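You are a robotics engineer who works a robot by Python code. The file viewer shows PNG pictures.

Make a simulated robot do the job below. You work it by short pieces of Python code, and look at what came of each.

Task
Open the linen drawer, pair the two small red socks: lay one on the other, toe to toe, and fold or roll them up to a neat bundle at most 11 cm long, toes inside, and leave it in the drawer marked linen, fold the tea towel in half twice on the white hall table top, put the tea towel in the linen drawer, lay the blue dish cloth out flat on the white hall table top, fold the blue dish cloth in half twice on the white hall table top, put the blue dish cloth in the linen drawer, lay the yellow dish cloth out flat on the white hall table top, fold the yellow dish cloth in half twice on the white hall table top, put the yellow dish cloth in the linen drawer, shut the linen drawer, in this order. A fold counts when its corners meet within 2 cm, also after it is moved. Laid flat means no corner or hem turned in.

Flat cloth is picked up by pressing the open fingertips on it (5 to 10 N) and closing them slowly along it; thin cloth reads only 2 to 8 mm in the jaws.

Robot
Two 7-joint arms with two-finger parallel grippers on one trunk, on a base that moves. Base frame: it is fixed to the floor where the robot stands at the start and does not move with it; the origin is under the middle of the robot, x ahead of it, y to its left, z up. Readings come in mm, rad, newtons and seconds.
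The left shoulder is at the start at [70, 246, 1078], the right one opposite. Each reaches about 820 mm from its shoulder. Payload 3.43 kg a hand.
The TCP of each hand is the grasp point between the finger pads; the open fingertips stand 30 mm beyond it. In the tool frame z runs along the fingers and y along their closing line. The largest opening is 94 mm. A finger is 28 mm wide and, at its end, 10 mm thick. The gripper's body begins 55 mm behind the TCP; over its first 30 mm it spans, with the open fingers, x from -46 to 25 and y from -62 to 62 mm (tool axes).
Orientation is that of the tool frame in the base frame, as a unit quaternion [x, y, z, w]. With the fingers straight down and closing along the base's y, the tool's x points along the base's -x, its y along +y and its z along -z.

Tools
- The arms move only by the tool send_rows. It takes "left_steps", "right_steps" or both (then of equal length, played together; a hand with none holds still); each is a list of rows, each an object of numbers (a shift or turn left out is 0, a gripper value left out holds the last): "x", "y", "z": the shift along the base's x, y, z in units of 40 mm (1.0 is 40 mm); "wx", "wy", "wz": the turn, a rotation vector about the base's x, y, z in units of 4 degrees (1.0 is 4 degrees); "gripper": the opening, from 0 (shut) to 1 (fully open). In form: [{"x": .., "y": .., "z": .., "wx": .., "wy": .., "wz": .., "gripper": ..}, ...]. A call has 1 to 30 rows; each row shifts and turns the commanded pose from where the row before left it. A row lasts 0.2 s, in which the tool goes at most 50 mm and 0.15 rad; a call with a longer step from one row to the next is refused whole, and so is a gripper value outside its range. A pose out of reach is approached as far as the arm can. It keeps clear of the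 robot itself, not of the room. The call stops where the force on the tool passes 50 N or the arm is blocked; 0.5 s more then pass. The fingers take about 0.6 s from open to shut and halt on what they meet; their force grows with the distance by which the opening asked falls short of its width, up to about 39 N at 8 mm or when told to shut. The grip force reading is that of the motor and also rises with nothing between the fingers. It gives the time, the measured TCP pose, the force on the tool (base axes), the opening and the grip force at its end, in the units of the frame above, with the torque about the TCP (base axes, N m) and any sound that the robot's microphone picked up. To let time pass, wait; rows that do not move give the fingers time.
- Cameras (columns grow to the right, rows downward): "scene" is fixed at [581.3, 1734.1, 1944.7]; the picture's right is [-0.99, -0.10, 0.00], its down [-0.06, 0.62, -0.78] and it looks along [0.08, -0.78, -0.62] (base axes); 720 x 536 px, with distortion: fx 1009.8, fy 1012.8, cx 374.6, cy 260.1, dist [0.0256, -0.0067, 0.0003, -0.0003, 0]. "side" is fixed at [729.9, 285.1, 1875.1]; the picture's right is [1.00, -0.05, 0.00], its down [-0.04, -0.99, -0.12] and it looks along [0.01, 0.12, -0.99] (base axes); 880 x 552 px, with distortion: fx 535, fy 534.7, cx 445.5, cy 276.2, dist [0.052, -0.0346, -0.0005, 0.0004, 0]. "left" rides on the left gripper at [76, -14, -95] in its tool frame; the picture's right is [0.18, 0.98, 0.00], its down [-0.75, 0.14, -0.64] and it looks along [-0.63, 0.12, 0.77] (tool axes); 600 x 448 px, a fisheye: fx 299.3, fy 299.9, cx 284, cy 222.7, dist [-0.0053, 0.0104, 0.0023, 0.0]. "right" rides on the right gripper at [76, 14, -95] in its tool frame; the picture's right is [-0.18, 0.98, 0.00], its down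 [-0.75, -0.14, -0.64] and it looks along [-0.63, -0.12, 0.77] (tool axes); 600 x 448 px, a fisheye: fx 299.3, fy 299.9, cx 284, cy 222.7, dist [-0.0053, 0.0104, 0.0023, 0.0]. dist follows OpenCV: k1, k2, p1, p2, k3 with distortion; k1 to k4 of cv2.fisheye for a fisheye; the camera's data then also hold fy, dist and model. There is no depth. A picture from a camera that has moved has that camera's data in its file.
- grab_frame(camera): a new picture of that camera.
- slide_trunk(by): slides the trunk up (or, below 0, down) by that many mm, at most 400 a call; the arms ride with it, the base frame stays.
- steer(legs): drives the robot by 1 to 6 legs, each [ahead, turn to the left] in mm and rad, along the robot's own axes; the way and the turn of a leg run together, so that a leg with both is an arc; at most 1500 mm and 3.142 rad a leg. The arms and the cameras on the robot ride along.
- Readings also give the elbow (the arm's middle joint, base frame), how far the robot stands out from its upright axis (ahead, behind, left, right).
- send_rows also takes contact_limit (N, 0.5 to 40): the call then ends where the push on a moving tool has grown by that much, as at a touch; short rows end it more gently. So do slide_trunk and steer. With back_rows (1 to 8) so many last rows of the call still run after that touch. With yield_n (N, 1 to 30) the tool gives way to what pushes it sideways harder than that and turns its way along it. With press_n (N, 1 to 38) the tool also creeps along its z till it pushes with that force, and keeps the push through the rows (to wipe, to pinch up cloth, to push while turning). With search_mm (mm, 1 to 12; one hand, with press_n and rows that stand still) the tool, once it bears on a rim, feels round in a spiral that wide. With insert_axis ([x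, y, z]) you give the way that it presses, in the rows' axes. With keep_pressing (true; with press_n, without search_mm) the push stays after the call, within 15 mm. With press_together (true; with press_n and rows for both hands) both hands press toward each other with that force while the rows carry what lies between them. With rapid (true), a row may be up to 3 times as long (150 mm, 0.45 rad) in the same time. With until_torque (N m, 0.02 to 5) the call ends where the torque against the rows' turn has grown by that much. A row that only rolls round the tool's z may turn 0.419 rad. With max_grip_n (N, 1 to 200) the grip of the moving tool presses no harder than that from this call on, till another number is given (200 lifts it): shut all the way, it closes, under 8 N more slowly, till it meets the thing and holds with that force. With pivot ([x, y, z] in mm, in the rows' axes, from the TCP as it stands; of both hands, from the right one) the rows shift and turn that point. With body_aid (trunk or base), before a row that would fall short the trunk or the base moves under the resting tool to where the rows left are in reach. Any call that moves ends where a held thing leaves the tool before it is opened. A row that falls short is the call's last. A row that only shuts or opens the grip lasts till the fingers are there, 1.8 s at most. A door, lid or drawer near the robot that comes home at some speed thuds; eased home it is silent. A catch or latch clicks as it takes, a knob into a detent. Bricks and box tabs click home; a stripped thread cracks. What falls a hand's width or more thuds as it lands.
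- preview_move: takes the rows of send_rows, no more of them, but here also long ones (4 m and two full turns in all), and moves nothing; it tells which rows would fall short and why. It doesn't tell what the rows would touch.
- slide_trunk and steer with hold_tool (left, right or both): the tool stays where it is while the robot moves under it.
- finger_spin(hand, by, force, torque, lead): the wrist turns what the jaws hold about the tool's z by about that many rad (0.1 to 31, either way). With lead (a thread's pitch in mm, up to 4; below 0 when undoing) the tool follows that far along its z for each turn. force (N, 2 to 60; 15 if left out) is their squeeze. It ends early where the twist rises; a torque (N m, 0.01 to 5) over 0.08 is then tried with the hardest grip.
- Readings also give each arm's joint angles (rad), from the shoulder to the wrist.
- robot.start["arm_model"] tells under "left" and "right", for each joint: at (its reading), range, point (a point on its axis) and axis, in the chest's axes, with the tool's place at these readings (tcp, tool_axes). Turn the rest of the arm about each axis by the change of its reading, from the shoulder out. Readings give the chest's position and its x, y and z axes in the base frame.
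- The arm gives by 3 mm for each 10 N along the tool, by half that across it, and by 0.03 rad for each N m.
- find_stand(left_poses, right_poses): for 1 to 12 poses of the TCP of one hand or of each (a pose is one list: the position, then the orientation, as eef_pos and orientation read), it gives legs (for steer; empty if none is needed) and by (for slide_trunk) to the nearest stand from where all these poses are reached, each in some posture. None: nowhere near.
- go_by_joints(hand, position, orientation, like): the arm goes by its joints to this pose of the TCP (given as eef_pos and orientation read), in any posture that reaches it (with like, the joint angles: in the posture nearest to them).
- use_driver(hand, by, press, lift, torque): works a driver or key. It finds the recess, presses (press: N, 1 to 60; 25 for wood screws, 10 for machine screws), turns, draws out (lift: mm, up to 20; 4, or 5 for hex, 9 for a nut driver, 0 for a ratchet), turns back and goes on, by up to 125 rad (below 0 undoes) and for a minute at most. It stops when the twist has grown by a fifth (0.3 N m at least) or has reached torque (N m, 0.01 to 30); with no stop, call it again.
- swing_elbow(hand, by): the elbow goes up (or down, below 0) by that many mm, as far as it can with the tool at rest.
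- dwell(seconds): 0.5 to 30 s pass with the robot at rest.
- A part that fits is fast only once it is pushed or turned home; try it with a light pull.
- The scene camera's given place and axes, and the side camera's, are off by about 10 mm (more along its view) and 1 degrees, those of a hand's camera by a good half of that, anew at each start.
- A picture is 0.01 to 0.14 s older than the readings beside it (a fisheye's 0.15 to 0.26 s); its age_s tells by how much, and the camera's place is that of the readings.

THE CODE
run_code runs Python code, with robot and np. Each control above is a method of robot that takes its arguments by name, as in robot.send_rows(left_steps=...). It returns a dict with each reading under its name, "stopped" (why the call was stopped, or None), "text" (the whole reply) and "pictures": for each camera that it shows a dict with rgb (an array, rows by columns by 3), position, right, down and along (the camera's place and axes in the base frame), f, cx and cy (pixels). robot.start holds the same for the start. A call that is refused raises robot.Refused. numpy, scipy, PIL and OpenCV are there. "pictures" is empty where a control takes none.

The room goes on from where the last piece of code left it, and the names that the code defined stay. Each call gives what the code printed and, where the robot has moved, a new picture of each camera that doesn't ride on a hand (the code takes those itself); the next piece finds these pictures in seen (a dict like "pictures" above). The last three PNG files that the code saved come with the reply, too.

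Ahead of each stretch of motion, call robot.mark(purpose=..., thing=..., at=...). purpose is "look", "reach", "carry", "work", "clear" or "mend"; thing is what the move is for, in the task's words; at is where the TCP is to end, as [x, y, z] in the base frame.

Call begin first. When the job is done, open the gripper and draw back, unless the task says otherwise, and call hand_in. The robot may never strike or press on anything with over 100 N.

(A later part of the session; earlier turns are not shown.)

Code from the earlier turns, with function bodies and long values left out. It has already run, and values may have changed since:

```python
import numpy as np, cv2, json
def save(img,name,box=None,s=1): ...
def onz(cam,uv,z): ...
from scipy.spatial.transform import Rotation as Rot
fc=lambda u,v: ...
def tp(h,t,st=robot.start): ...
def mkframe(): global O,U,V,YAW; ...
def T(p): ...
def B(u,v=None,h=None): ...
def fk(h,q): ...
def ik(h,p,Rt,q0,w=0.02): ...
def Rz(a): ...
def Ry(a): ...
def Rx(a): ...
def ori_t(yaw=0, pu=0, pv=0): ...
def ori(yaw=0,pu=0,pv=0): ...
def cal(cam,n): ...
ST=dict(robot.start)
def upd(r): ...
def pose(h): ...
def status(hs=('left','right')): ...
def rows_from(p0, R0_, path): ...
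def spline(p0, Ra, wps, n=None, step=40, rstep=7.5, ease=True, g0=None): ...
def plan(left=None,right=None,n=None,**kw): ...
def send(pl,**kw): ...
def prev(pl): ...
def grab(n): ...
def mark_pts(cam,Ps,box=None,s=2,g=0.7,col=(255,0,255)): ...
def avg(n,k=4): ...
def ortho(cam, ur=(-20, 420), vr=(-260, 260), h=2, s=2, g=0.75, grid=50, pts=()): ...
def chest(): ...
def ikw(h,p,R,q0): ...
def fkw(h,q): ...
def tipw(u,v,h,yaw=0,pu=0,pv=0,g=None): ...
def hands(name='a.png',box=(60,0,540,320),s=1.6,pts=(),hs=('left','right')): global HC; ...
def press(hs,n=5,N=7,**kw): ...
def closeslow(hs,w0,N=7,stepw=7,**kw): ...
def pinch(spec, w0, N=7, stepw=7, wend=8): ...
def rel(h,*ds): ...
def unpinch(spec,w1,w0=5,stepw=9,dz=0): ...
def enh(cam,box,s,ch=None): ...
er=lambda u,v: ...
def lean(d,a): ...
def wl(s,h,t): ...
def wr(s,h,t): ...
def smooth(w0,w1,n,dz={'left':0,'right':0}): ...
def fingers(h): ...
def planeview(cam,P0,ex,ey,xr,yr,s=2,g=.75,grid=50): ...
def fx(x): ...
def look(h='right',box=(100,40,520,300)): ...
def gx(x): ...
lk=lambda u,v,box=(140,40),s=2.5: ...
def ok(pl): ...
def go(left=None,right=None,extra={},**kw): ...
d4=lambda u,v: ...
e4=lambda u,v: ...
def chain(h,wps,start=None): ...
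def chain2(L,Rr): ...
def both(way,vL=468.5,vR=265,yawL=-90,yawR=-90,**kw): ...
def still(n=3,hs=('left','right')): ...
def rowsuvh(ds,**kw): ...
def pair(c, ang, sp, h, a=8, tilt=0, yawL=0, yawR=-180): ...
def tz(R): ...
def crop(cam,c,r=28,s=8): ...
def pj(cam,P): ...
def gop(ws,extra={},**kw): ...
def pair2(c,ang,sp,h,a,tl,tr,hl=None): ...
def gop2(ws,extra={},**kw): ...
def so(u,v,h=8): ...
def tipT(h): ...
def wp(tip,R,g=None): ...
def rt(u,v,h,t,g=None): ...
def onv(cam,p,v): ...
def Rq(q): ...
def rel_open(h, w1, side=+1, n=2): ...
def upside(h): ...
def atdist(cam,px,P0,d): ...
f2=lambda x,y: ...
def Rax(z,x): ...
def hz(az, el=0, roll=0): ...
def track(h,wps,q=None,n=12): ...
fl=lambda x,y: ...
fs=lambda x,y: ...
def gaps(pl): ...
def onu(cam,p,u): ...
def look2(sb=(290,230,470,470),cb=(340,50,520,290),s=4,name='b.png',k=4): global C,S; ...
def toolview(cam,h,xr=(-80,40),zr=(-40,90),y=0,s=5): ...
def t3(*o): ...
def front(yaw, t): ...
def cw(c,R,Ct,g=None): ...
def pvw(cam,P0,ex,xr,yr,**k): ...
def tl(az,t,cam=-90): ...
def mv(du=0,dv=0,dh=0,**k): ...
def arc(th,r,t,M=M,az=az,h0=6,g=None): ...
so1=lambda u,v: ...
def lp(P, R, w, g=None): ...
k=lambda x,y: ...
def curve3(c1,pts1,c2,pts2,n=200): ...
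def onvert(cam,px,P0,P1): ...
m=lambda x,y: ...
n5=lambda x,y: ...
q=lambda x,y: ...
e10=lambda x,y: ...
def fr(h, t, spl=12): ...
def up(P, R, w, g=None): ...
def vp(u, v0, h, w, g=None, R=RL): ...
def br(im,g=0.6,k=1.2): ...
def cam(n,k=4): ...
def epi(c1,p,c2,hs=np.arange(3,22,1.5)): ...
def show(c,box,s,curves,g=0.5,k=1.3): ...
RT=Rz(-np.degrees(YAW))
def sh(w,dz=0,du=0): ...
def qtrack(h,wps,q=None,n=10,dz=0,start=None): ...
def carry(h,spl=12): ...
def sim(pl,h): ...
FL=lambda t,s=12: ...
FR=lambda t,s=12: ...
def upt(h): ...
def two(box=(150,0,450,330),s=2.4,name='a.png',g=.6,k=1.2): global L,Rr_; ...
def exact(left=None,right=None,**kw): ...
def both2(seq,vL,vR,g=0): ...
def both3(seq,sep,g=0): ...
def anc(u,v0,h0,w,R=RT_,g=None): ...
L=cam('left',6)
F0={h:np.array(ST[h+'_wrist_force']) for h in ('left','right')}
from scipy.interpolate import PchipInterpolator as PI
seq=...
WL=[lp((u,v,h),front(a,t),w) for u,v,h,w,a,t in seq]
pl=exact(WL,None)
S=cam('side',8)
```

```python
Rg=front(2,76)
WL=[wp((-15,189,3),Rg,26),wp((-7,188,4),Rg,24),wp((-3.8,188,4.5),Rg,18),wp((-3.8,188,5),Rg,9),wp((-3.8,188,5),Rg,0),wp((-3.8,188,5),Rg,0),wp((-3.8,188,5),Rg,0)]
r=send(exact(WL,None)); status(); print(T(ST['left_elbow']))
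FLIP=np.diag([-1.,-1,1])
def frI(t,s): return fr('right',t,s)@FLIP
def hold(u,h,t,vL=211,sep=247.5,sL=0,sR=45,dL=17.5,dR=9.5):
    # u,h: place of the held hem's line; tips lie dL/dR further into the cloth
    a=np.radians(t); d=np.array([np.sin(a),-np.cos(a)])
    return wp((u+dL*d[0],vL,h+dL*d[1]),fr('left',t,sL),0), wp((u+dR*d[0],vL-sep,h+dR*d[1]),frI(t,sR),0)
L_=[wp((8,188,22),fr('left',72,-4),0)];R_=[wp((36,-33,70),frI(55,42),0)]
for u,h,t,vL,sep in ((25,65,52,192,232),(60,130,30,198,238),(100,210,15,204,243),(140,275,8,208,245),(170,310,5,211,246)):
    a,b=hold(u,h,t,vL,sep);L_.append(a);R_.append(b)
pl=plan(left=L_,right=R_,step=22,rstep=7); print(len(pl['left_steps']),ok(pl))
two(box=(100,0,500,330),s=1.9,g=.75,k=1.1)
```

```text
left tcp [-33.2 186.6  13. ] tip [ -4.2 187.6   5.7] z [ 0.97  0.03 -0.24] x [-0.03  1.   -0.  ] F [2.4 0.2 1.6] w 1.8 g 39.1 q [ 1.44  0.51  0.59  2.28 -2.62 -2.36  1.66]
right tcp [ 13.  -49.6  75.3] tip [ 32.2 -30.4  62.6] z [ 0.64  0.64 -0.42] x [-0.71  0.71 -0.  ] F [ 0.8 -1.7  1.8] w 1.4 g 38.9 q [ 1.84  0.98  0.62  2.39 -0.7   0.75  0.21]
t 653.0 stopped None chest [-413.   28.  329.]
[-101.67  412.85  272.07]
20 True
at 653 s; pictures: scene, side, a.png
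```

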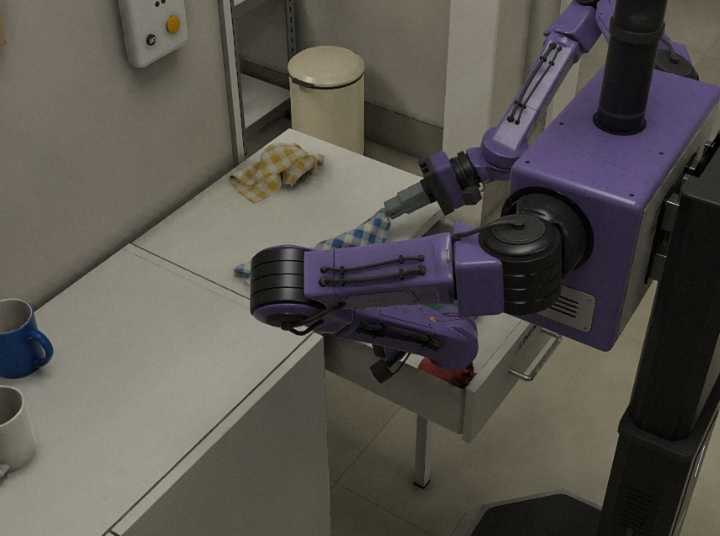

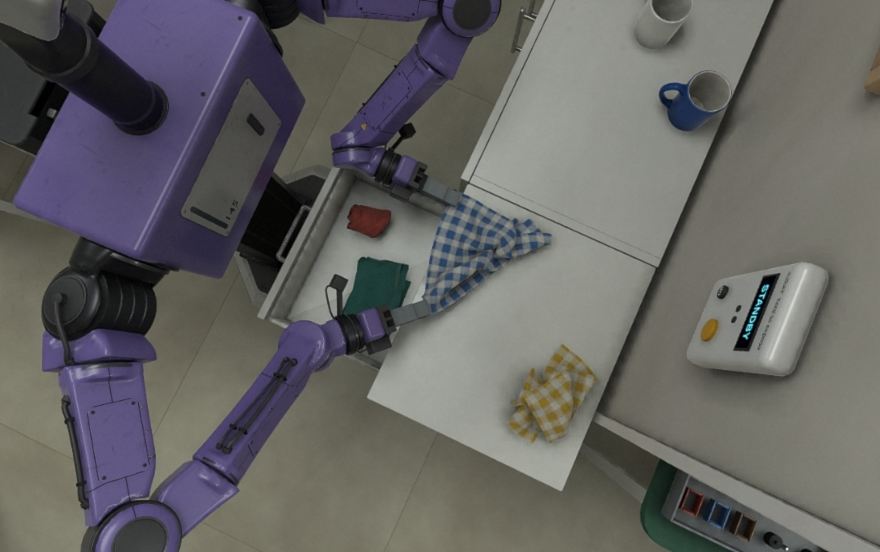

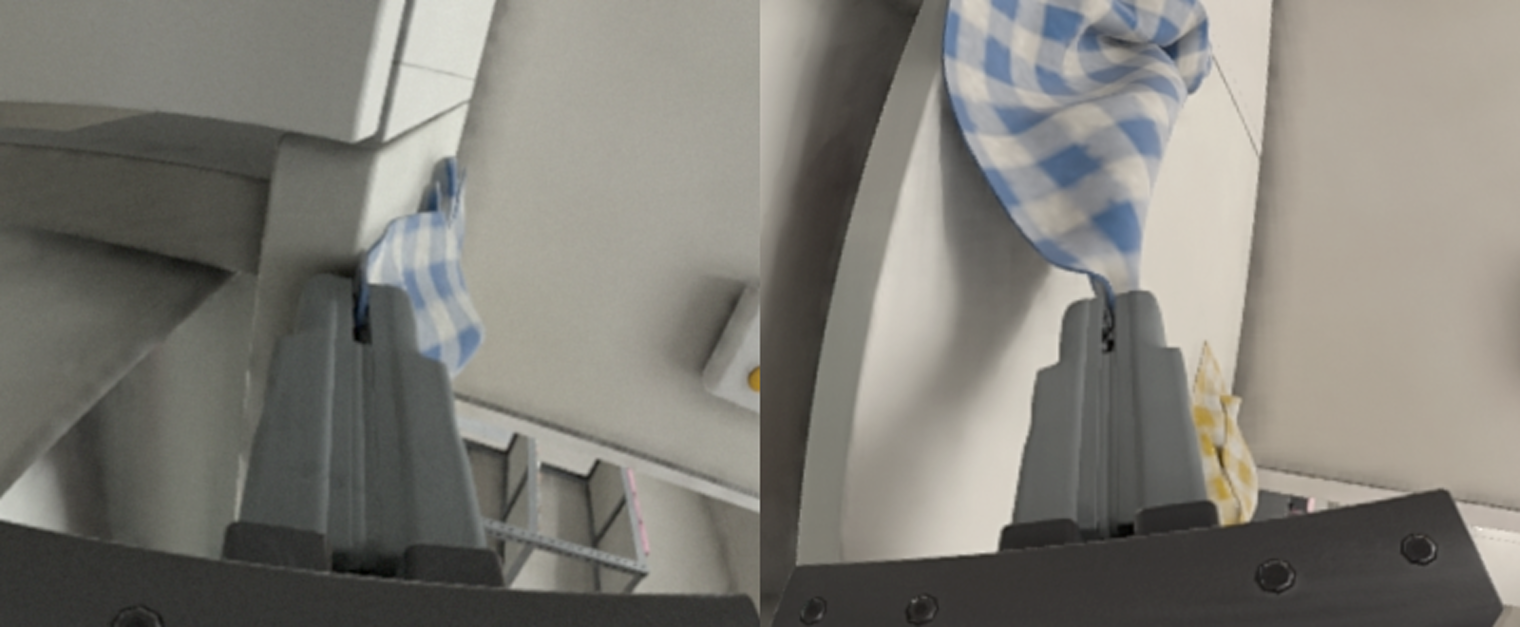

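```python
L_=[wp((8,188,22),fr('left',72,-4),0)];R_=[wp((36,-33,70),frI(55,42),0)]
for u,h,t,vL,sep in ((25,65,52,192,230),(60,130,30,198,236),(100,210,15,204,240),(140,275,8,208,242),(170,310,5,211,243)):
    a,b=hold(u,h,t,vL,sep);L_.append(a);R_.append(b)
pl=plan(left=L_,right=R_,step=22,rstep=7)
robot.mark(purpose='work',thing='blue dish cloth',at=[float(x) for x in L_[-1][0]])
r=send(pl); status()
two(box=(0,0,600,340),s=1.4,g=.75,k=1.1)
```

```text
left tcp [169.  211.  321.5] tip [171.7 211.1 291.6] z [ 0.09  0.   -1.  ] x [-0.  1.  0.] F [-0.3 -0.9 -0.6] w 1.8 g 38.8 q [ 2.36  0.37  0.84  1.26 -0.3  -1.72 -0.49]
right tcp [172.1 -51.6 322.5] tip [171.2 -31.6 300.1] z [-0.03  0.67 -0.75] x [-0.3   0.71  0.64] F [ 1.1 -0.6 -0.7] w 1.4 g 38.6 q [ 2.47  0.28  0.4   1.32  0.68 -1.36  1.71]
t 657.7 stopped None chest [-413.   28.  329.]
at 660 s; pictures: scene, side, a.png
```

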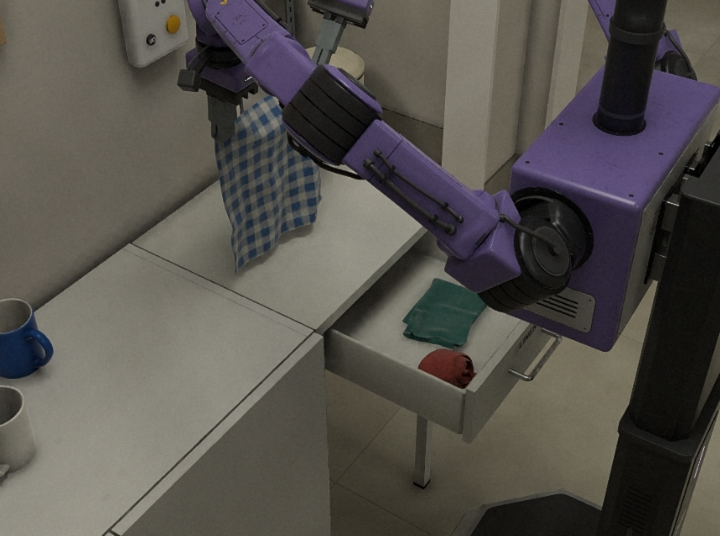

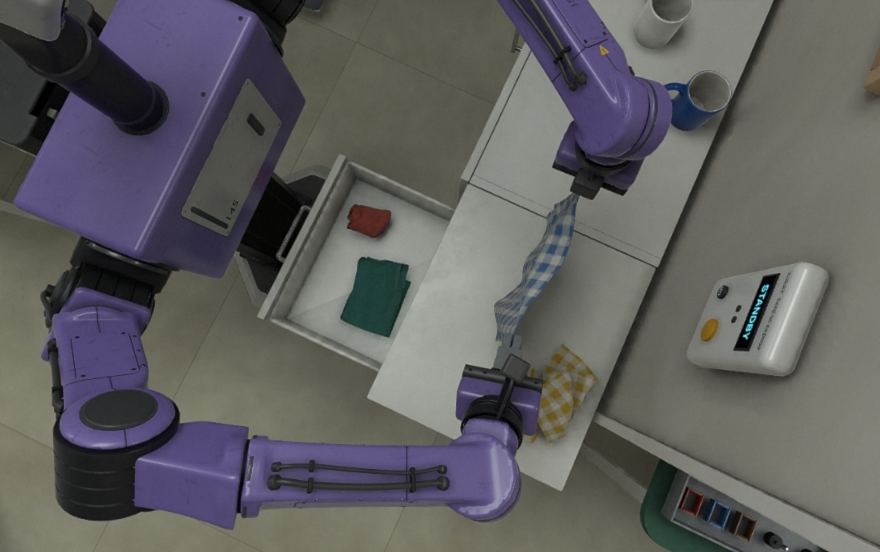

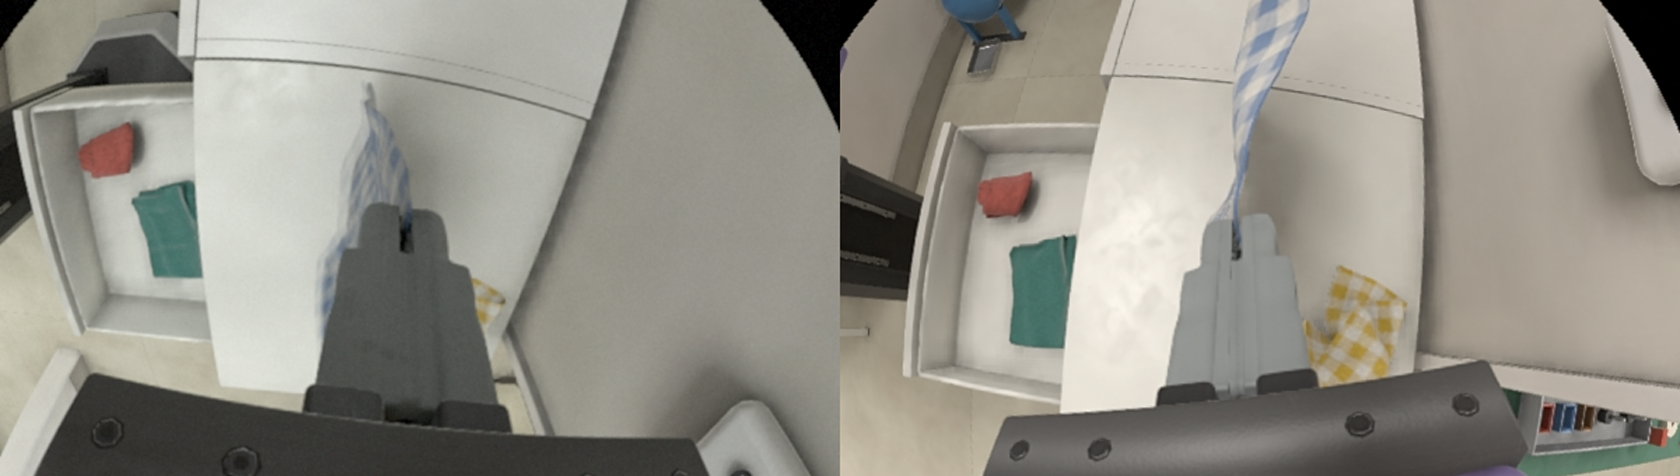

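```python
print(r['text'][:600])
print(np.round(RT@frI(5,45),2)); print(np.round(RT@pose('right')[1],2))
C=cam('scene',1); S=cam('side',1)
save(br(C['rgb'],.7,1.15),'a.png',box=(190,80,350,290),s=5)
save(br(S['rgb'],.7,1.15),'b.png',box=(470,170,610,370),s=5)
```

```text
time: 657.7
left_eef_pos: [929.6, 487.3, 1168.4]
left_orientation: [0.853, 0.52, 0.025, 0.037]
left_wrist_force: [-0.7, -0.6, -0.6]
left_torque: [0.07, -0.13, -0.02]
left_grip_width: 1.8
left_grasp_force: 38.8
left_joint angles: [2.356, 0.367, 0.84, 1.258, -0.297, -1.719, -0.487]
left_elbow: [723.0, 770.0, 1359.0]
right_eef_pos: [811.7, 252.7, 1169.4]
right_orientation: [0.711, 0.605, 0.324, -0.149]
right_wrist_force: [0.7, -1.0, -0.7]
right_torque: [0.14, 0.0, 0.1]
right_grip_width: 1.4
right_grasp_force: 38.6
right_joint angles: [2.473, 0.281, 0.401, 1.318, 0.675, -1.365, 1.712]
right_elbow:
[[-0.3   0.95 -0.03]
 [ 0.71  0.24  0.66]
 [ 0.64  0.18 -0.75]]
[[-0.3   0.95 -0.03]
 [ 0.71  0.24  0.67]
 [ 0.64  0.18 -0.75]]
at 660 s; pictures: a.png, b.png
```

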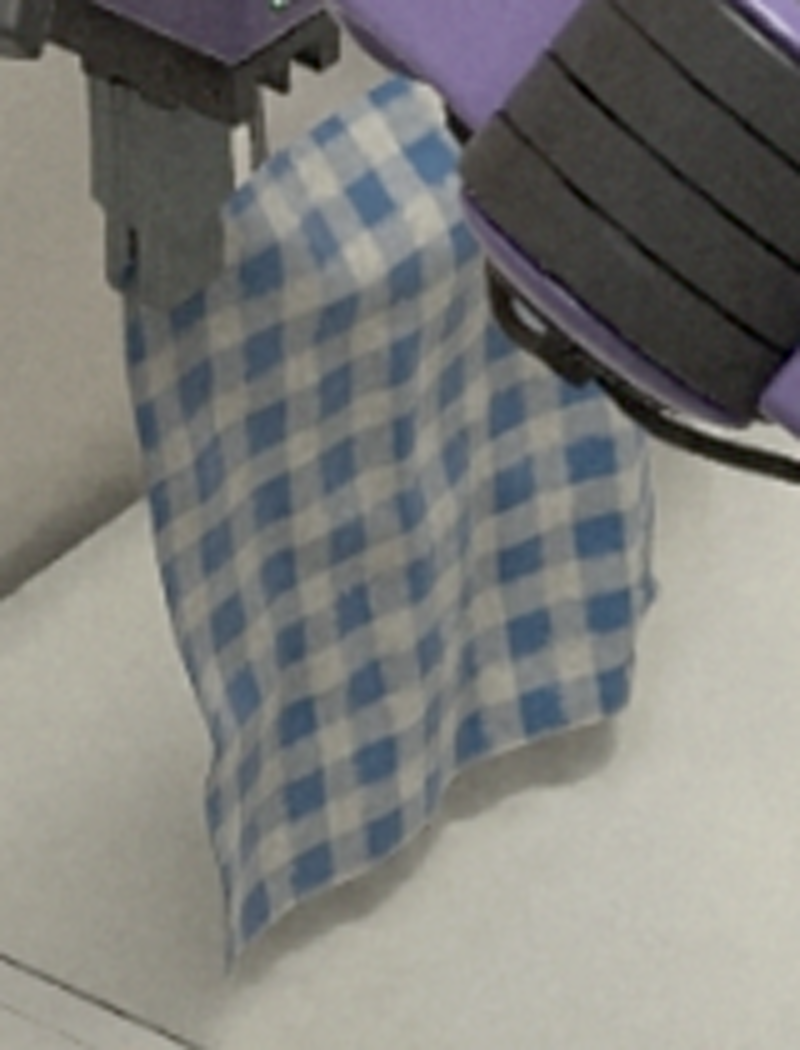

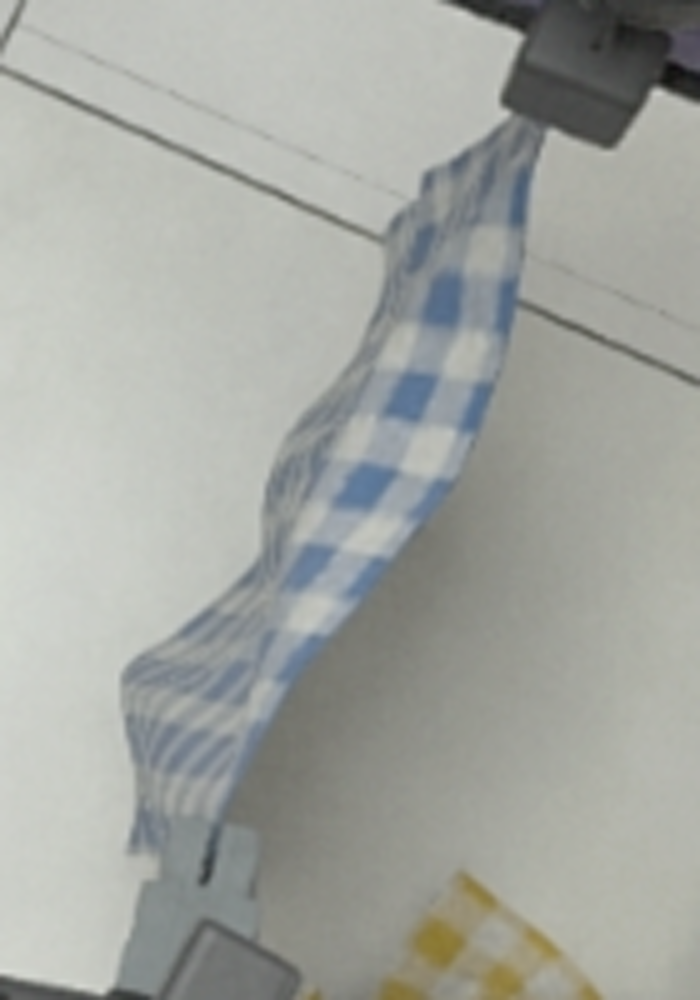

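```python
print(t3((C,(235.6,275)),(S,(555,205.6))), t3((C,(321.6,199)),(S,(496,340.6))))
print(np.round(T(onz(C,(235.6,275),846.9+35)),1))
RTi=RT.T
def fp(h,t,s,camout=True):
    a=np.radians(t); d=np.array([np.sin(a),0,-np.cos(a)]); n=np.array([np.cos(a),0,np.sin(a)])
    inw=np.array([0,-1.,0]) if h=='left' else np.array([0,1.,0])
    z=d*np.cos(np.radians(s))+inw*np.sin(np.radians(s))
    x=d*np.sin(np.radians(s))-inw*np.cos(np.radians(s))
    if not camout: x=-x
    y=np.cross(z,x)
    return RTi@np.column_stack([x,y,z])
print(np.round(RT@fp('left',70,12),2)); print(np.round(RT@fp('right',5,45,False),2))
```

```text
(array([160.8, 237.9,  47. ]), array([9.3, 9.3])) (array([173.3, -31.8,  30.2]), array([0.5, 0.5]))
[161.3 224.5  35. ]
[[ 0.2   0.34  0.92]
 [ 0.98  0.   -0.21]
 [-0.07  0.94 -0.33]]
[[-0.06  1.    0.06]
 [ 0.71  0.    0.71]
 [ 0.7   0.09 -0.7 ]]
at 660 s; pictures: none, as the robot has not moved
```

```python
def hold(u,h,t,vL=211,sep=246,sL=0,sR=45,dL=17.5,dR=9.5,g=0,outR=False):
    a=np.radians(t); d=np.array([np.sin(a),-np.cos(a)])
    return wp((u+dL*d[0],vL,h+dL*d[1]),fp('left',t,sL),g), wp((u+dR*d[0],vL-sep,h+dR*d[1]),fp('right',t,sR,outR),g)
def holds(seq,**kw):
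    x=[hold(*s,**kw) for s in seq]; return [a for a,b in x],[b for a,b in x]
go1=[(200,312,12),(245,310,20),(276,300,25)]
lay=[(274,283,25),(262,274,25),(240,266,26),(216,251,26),(192,232,27),(149,195,28),(98,147,29),(48,90,33),(17,46,45),(5,26,58),(2,21,68)]
L_,R_=holds(go1+lay)
print(chain2(L_,R_))
for h,W in (('left',L_),('right',R_)):
  for dz in (0,60):
    o=qtrack(h,W,dz=dz);print(h,dz,'q4',[float(x[0][3]) for x in o],'q6',[float(x[0][5]) for x in o],'q7',[float(x[0][6]) for x in o][-3:],max(x[1] for x in o))
```

```text
every row is in reach
left 0 q4 [1.22, 1.13, 1.06, 1.11, 1.21, 1.37, 1.51, 1.67, 1.89, 2.12, 2.32, 2.44, 2.42, 2.37] q6 [-1.72, -1.61, -1.5, -1.46, -1.45, -1.43, -1.43, -1.41, -1.39, -1.37, -1.37, -1.46, -1.69, -2.02] q7 [0.66, 1.28, 1.87] 0.0
left 60 q4 [1.33, 1.23, 1.16, 1.19, 1.28, 1.43, 1.56, 1.7, 1.9, 2.1, 2.25, 2.31, 2.26, 2.18] q6 [-1.57, -1.47, -1.37, -1.33, -1.32, -1.29, -1.29, -1.27, -1.25, -1.24, -1.27, -1.41, -1.73, -2.05] q7 [0.79, 1.63, 1.94] 0.0
right 0 q4 [1.38, 1.24, 1.13, 1.17, 1.25, 1.4, 1.54, 1.68, 1.89, 2.09, 2.25, 2.32, 2.29, 2.25] q6 [-1.09, -1.03, -0.99, -0.95, -0.89, -0.79, -0.71, -0.6, -0.42, -0.18, 0.14, 0.47, 0.7, 0.86] q7 [0.96, 0.8, 0.72] 0.0
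right 60 q4 [1.44, 1.3, 1.19, 1.21, 1.29, 1.43, 1.56, 1.68, 1.87, 2.04, 2.15, 2.17, 2.12, 2.06] q6 [-0.96, -0.9, -0.87, -0.83, -0.78, -0.68, -0.59, -0.48, -0.29, -0.08, 0.18, 0.46, 0.7, 0.88] q7 [0.92, 0.86, 0.79] 0.0
at 660 s; pictures: scene, side
```

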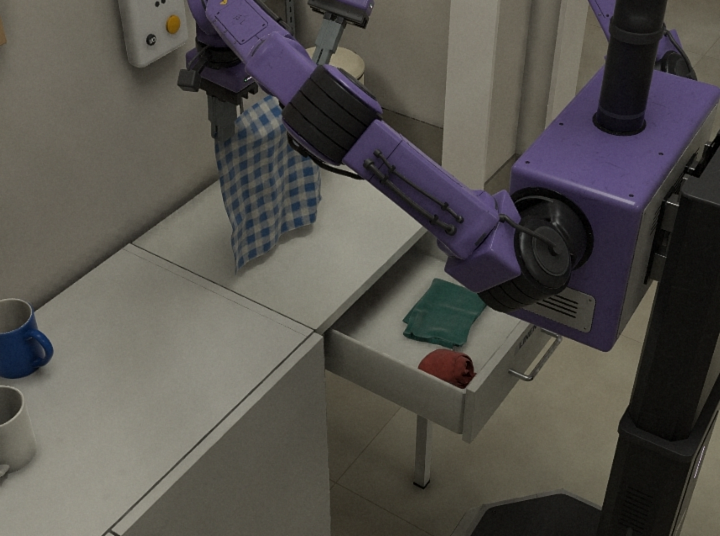

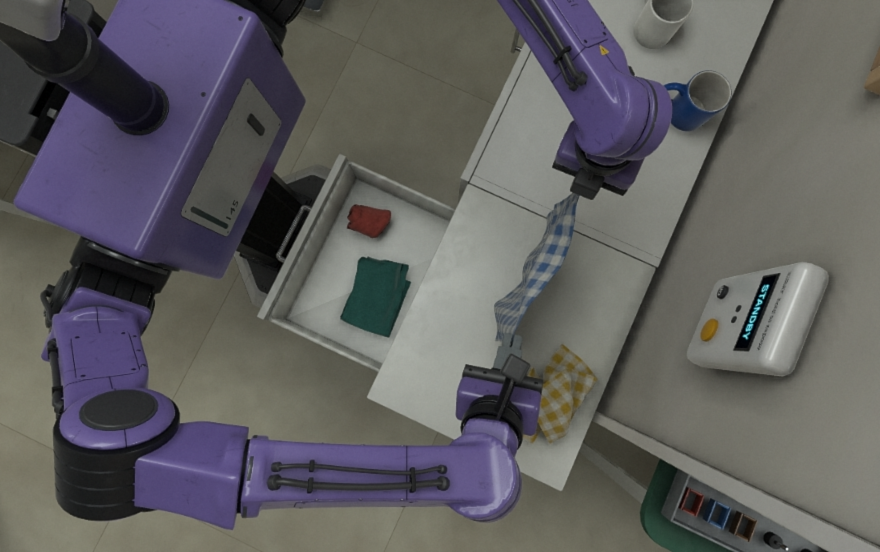

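```python
def ease(seq,n):
    seq=np.array(seq,float); d=np.r_[0,np.cumsum(np.linalg.norm(np.diff(seq[:,:2],axis=0),axis=1)+0.8*np.abs(np.diff(seq[:,2])))]
    f=PI(d/d[-1],seq); s=np.linspace(0,1,n+1)[1:]; s=0.5-0.5*np.cos(np.pi*s)
    return [tuple(x) for x in f(s)]
sq=ease([(170,310,5)]+go1,12)
L_,R_=holds(sq)
R0r=pose('right')[1]
from scipy.spatial.transform import Slerp
for i in range(6):
    Rm=Slerp([0,1],Rot.from_matrix([frI(sq[i][2],45),R_[i][1]]))((i+1)/6).as_matrix(); tp_=R_[i][0]+30*R_[i][1][:,2]; R_[i]=(tp_-30*Rm[:,2],Rm,0)
pl=exact(L_,R_)
robot.mark(purpose='carry',thing='blue dish cloth',at=[float(x) for x in L_[-1][0]])
if ok(pl): r=send(pl); status()
```

```text
left tcp [271.  211.1 311.6] tip [283.6 211.  284.3] z [ 0.42 -0.   -0.91] x [ 0.  1. -0.] F [ 0.7 -0.2 -0.7] w 1.8 g 39.5 q [ 2.22  0.29  0.86  1.06 -0.64 -1.33 -0.66]
right tcp [271.3 -56.7 310.5] tip [280.4 -35.5 291.2] z [ 0.3   0.7  -0.64] x [-0.3   0.71  0.64] F [ 1.  -1.   0.5] w 1.4 g 39.2 q [ 2.31  0.26  0.41  1.14  0.67 -1.01  1.5 ]
t 663.3 stopped None chest [-413.   28.  329.]
at 664 s; pictures: scene, side
```

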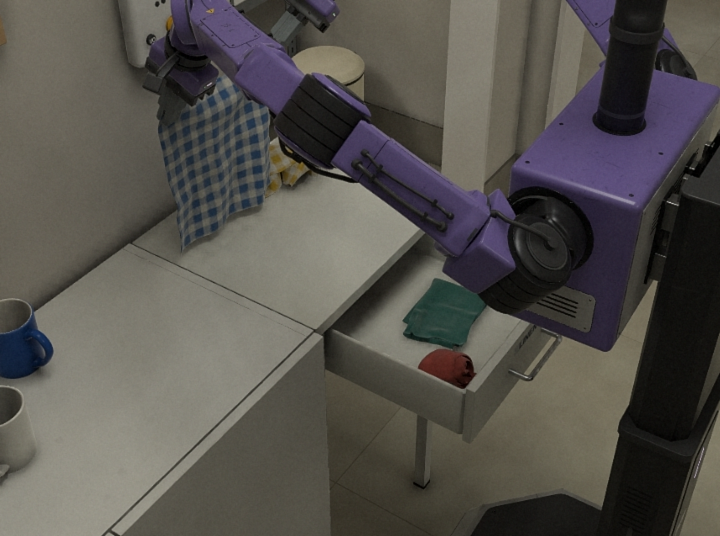

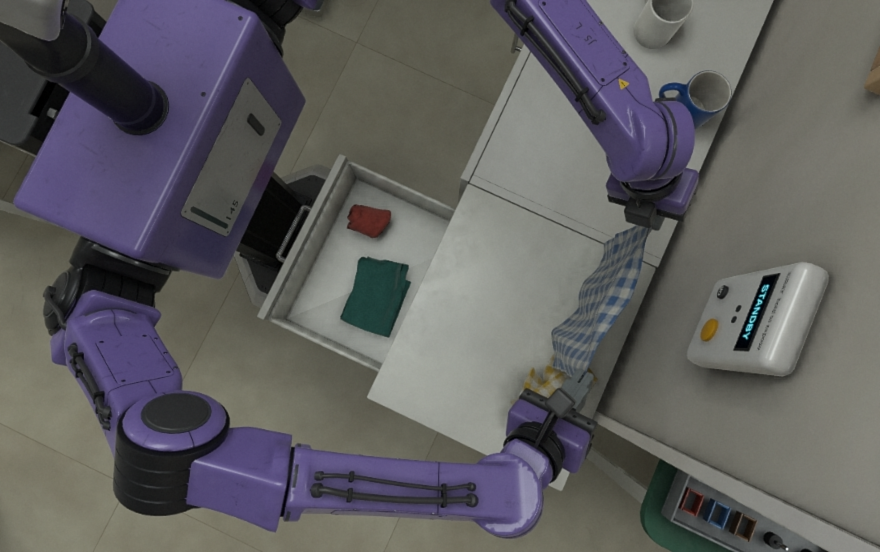

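```python
C=cam('scene',1); S=cam('side',1)
save(br(C['rgb'],.7,1.15),'a.png',box=(140,60,320,290),s=4.5)
save(br(S['rgb'],.7,1.15),'b.png',box=(520,190,680,400),s=4.5)
two(box=(0,0,600,340),s=1.4,g=.75,k=1.1,name='c.png')
```

```text
at 664 s; pictures: a.png, b.png, c.png
```

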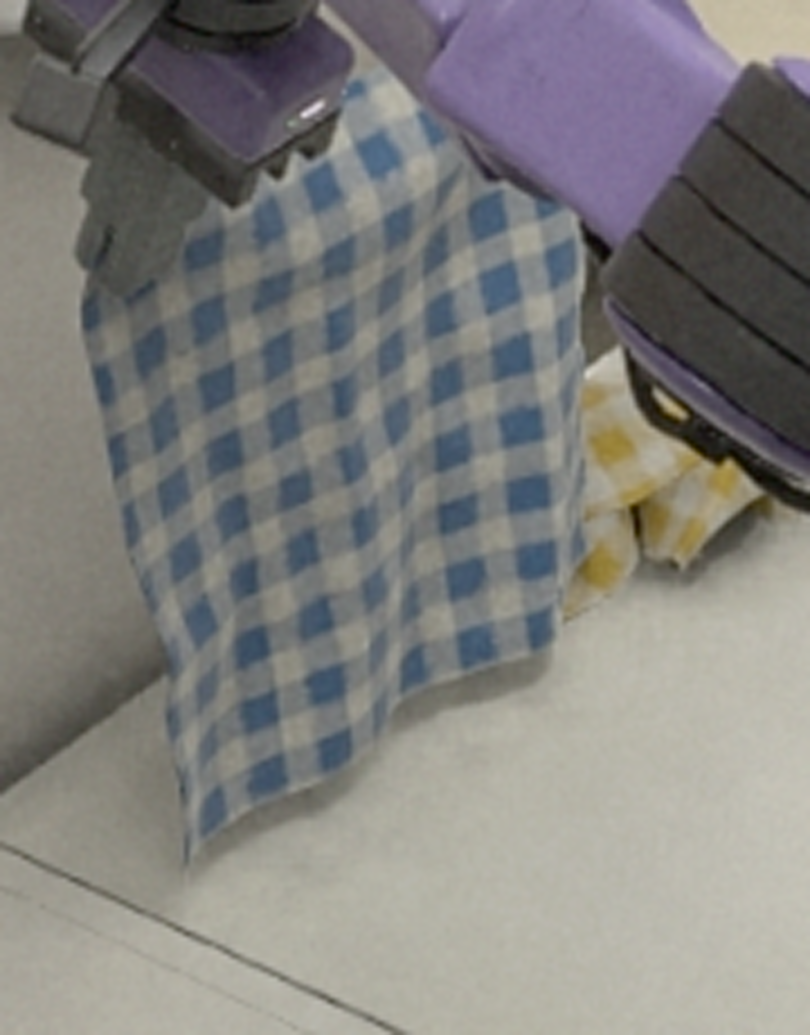

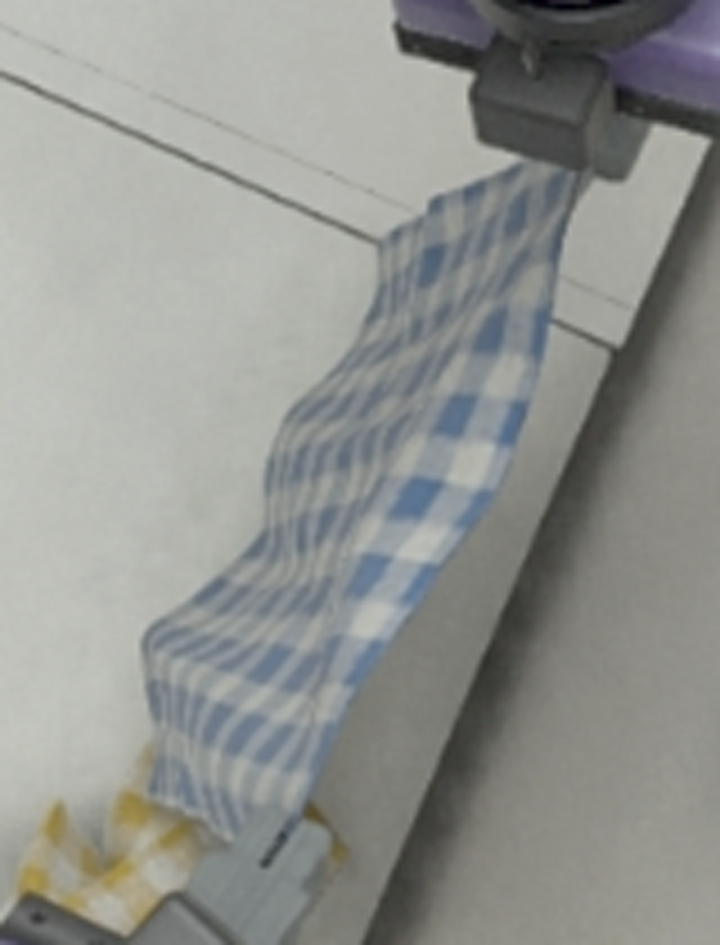

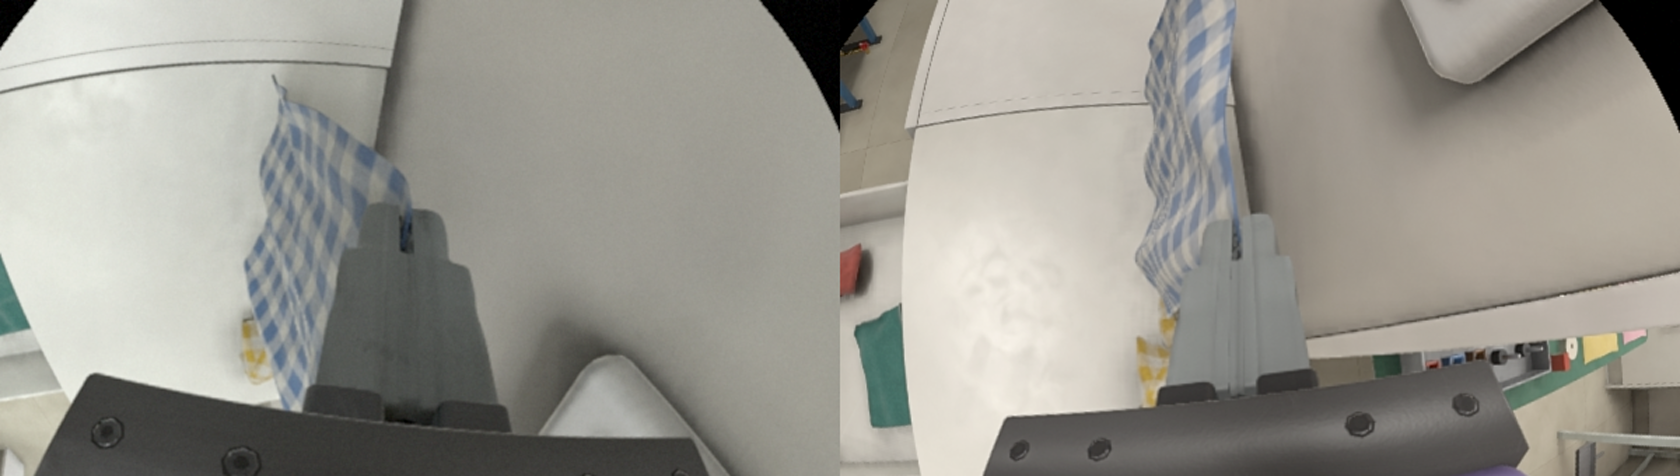

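```python
print('BL',t3((C,(181.6,255.1)),(S,(604,243.3)),(L,(274/1.4,74/1.4))))
print('BR',t3((C,(270.4,184)),(S,(553.3,367))))
print('bulge',t3((C,(263,203.6)),(S,(551.6,332))))
print('top hem',[np.round(T(onz(S,(520+x/4.5,190+y/4.5),846.9+298)),0) for x,y in ((575,180),(555,290),(530,400),(495,490),(420,580),(360,680),(320,760),(300,810))])
```

```text
BL (array([285.4, 221.6,  20.2]), array([1.9, 2. , 2.7]))
BR (array([290.9, -30.8,  17.8]), array([0.7, 0.7]))
bulge (array([262.1,  27.3,  19.4]), array([0.4, 0.4]))
top hem [array([277., 187., 298.]), array([285., 153., 298.]), array([291., 118., 298.]), array([292.,  88., 298.]), array([282.,  54., 298.]), array([278.,  19., 298.]), array([276.,  -8., 298.]), array([276., -24., 298.])]
at 664 s; pictures: none, as the robot has not moved
```

```python
lay=[(281,297,25),(285,291,25),(285,285,25),(279,279,25),(267,275,25),(252,271,26),(236,265,26),(220,255,26),(204,242,27),(187,228,27),(168,212,27),(149,195,28),(131,179,28),(114,163,28),(98,147,29),(81,129,30),(64,110,31),(49,91,33),(36,73,36),(25,57,41),(16,44,47),(10,34,53),(6,27,59),(4,23,64),(3,21,68)]
L_,R_=holds(lay,sep=248)
pl=exact(L_,R_)
if ok(pl):
    robot.mark(purpose='work',thing='blue dish cloth',at=[float(x) for x in L_[-1][0]])
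    r=send(pl); status()
C=cam('scene',4); S=cam('side',8)
save(ortho(S,ur=(-40,390),vr=(-120,270),h=5,s=2.3),'a.png')
two(box=(0,0,600,340),s=1.4,g=.75,k=1.1,name='c.png')
```

```text
left tcp [ -8.6 210.8  26.5] tip [ 19.2 210.9  15.3] z [ 0.93  0.   -0.37] x [-0.  1.  0.] F [ 2.3 -1.   0.9] w 1.8 g 39.1 q [ 1.74  0.52  0.45  2.37 -2.67 -1.98  1.53]
right tcp [ -8.7 -58.3  25.4] tip [ 10.9 -37.1  17.5] z [ 0.66  0.71 -0.26] x [-0.66  0.71  0.27] F [ 1.6 -2.7  2.5] w 1.4 g 39.2 q [ 1.03  1.18  1.2   2.25 -1.26  0.62  0.63]
t 669.2 stopped None chest [-413.   28.  330.]
at 669 s; pictures: scene, side, a.png, c.png
```

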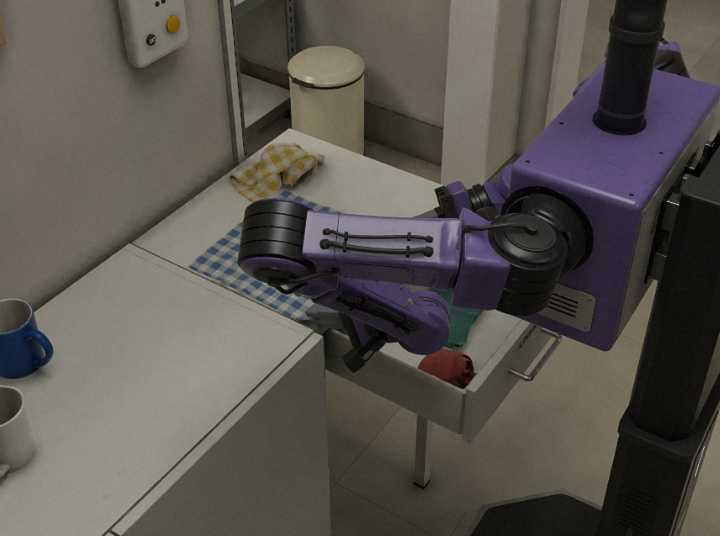

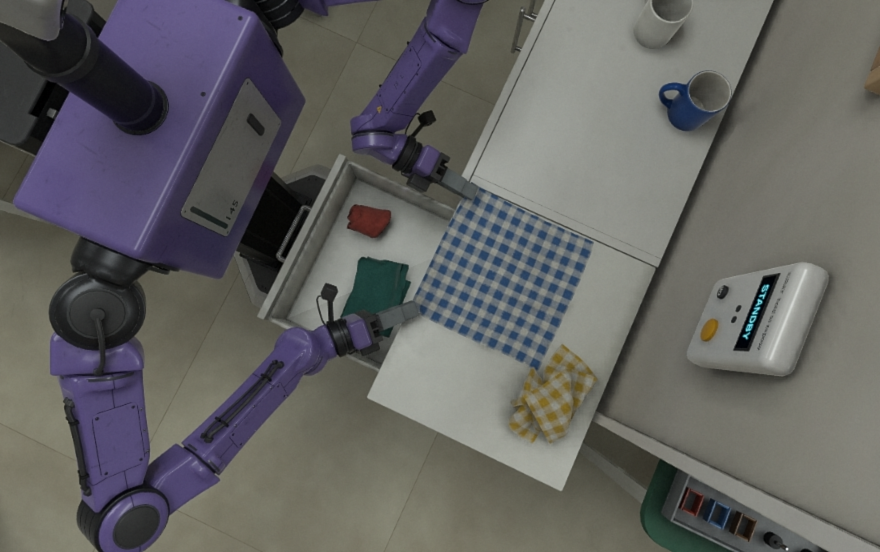

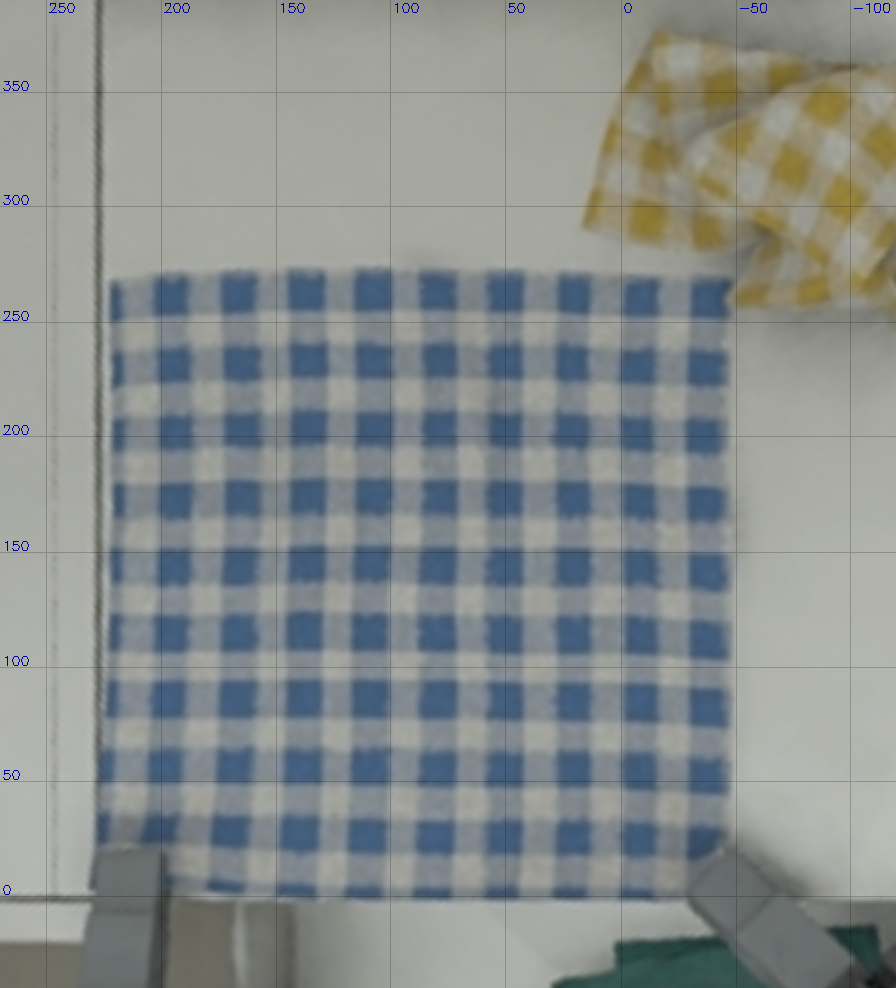

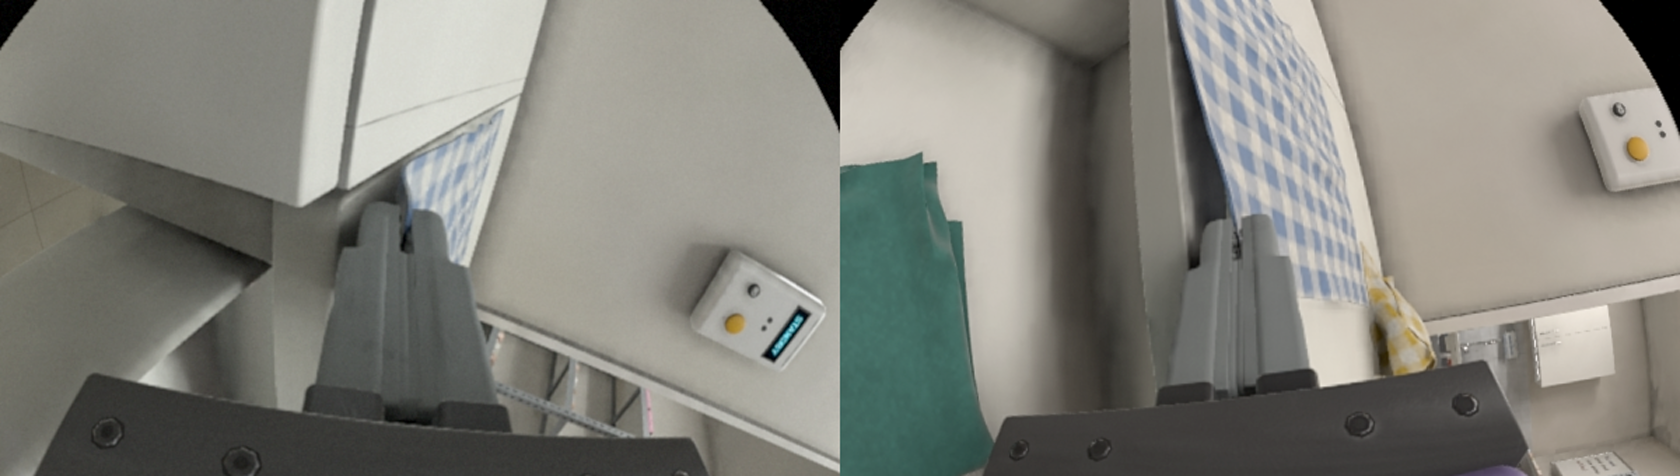

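```python
RL_=fp('left',68,0); RR_=fp('right',68,45,False)
seq=[(0,0,8),(0,-0.5,14),(2,-0.5,20),(8,0,22),(16,0,22),(25,0,22),(34,2,22)]
WL=[lp((19-s,211,14.3+dh),RL_,w) for s,dh,w in seq]
WR=[lp((10.6-0.72*s,-37-0.62*s,16.6+dh),RR_,w) for s,dh,w in seq]
pl=exact(WL,WR)
if ok(pl):
    robot.mark(purpose='clear',thing='blue dish cloth',at=[float(x) for x in WL[-1][0]])
    r=send(pl); r=robot.dwell(seconds=1.0); upd(r); status()
S=cam('side',10); SFLAT=S
save(ortho(S,ur=(-40,300),vr=(-90,250),h=4.5,s=2.8),'a.png')
two(box=(0,0,600,340),s=1.4,g=.75,k=1.1,name='c.png')
```

```text
left tcp [-39.1 210.9  37.7] tip [-11.3 211.   26.4] z [ 0.93  0.   -0.37] x [-0.  1. -0.] F [ 2.5  0.3 -0.1] w 21.6 g 0.0 q [ 1.75  0.49  0.42  2.46 -2.58 -2.13  1.65]
right tcp [-29.3 -78.7  37.2] tip [ -9.7 -57.4  29.2] z [ 0.65  0.71 -0.26] x [-0.66  0.71  0.27] F [ 1.4 -2.9  2. ] w 22.0 g 0.0 q [ 1.03  1.3   1.17  2.34 -1.32  0.6   0.66]
t 672.1 stopped None chest [-413.   28.  329.]
at 672 s; pictures: scene, side, a.png, c.png
```

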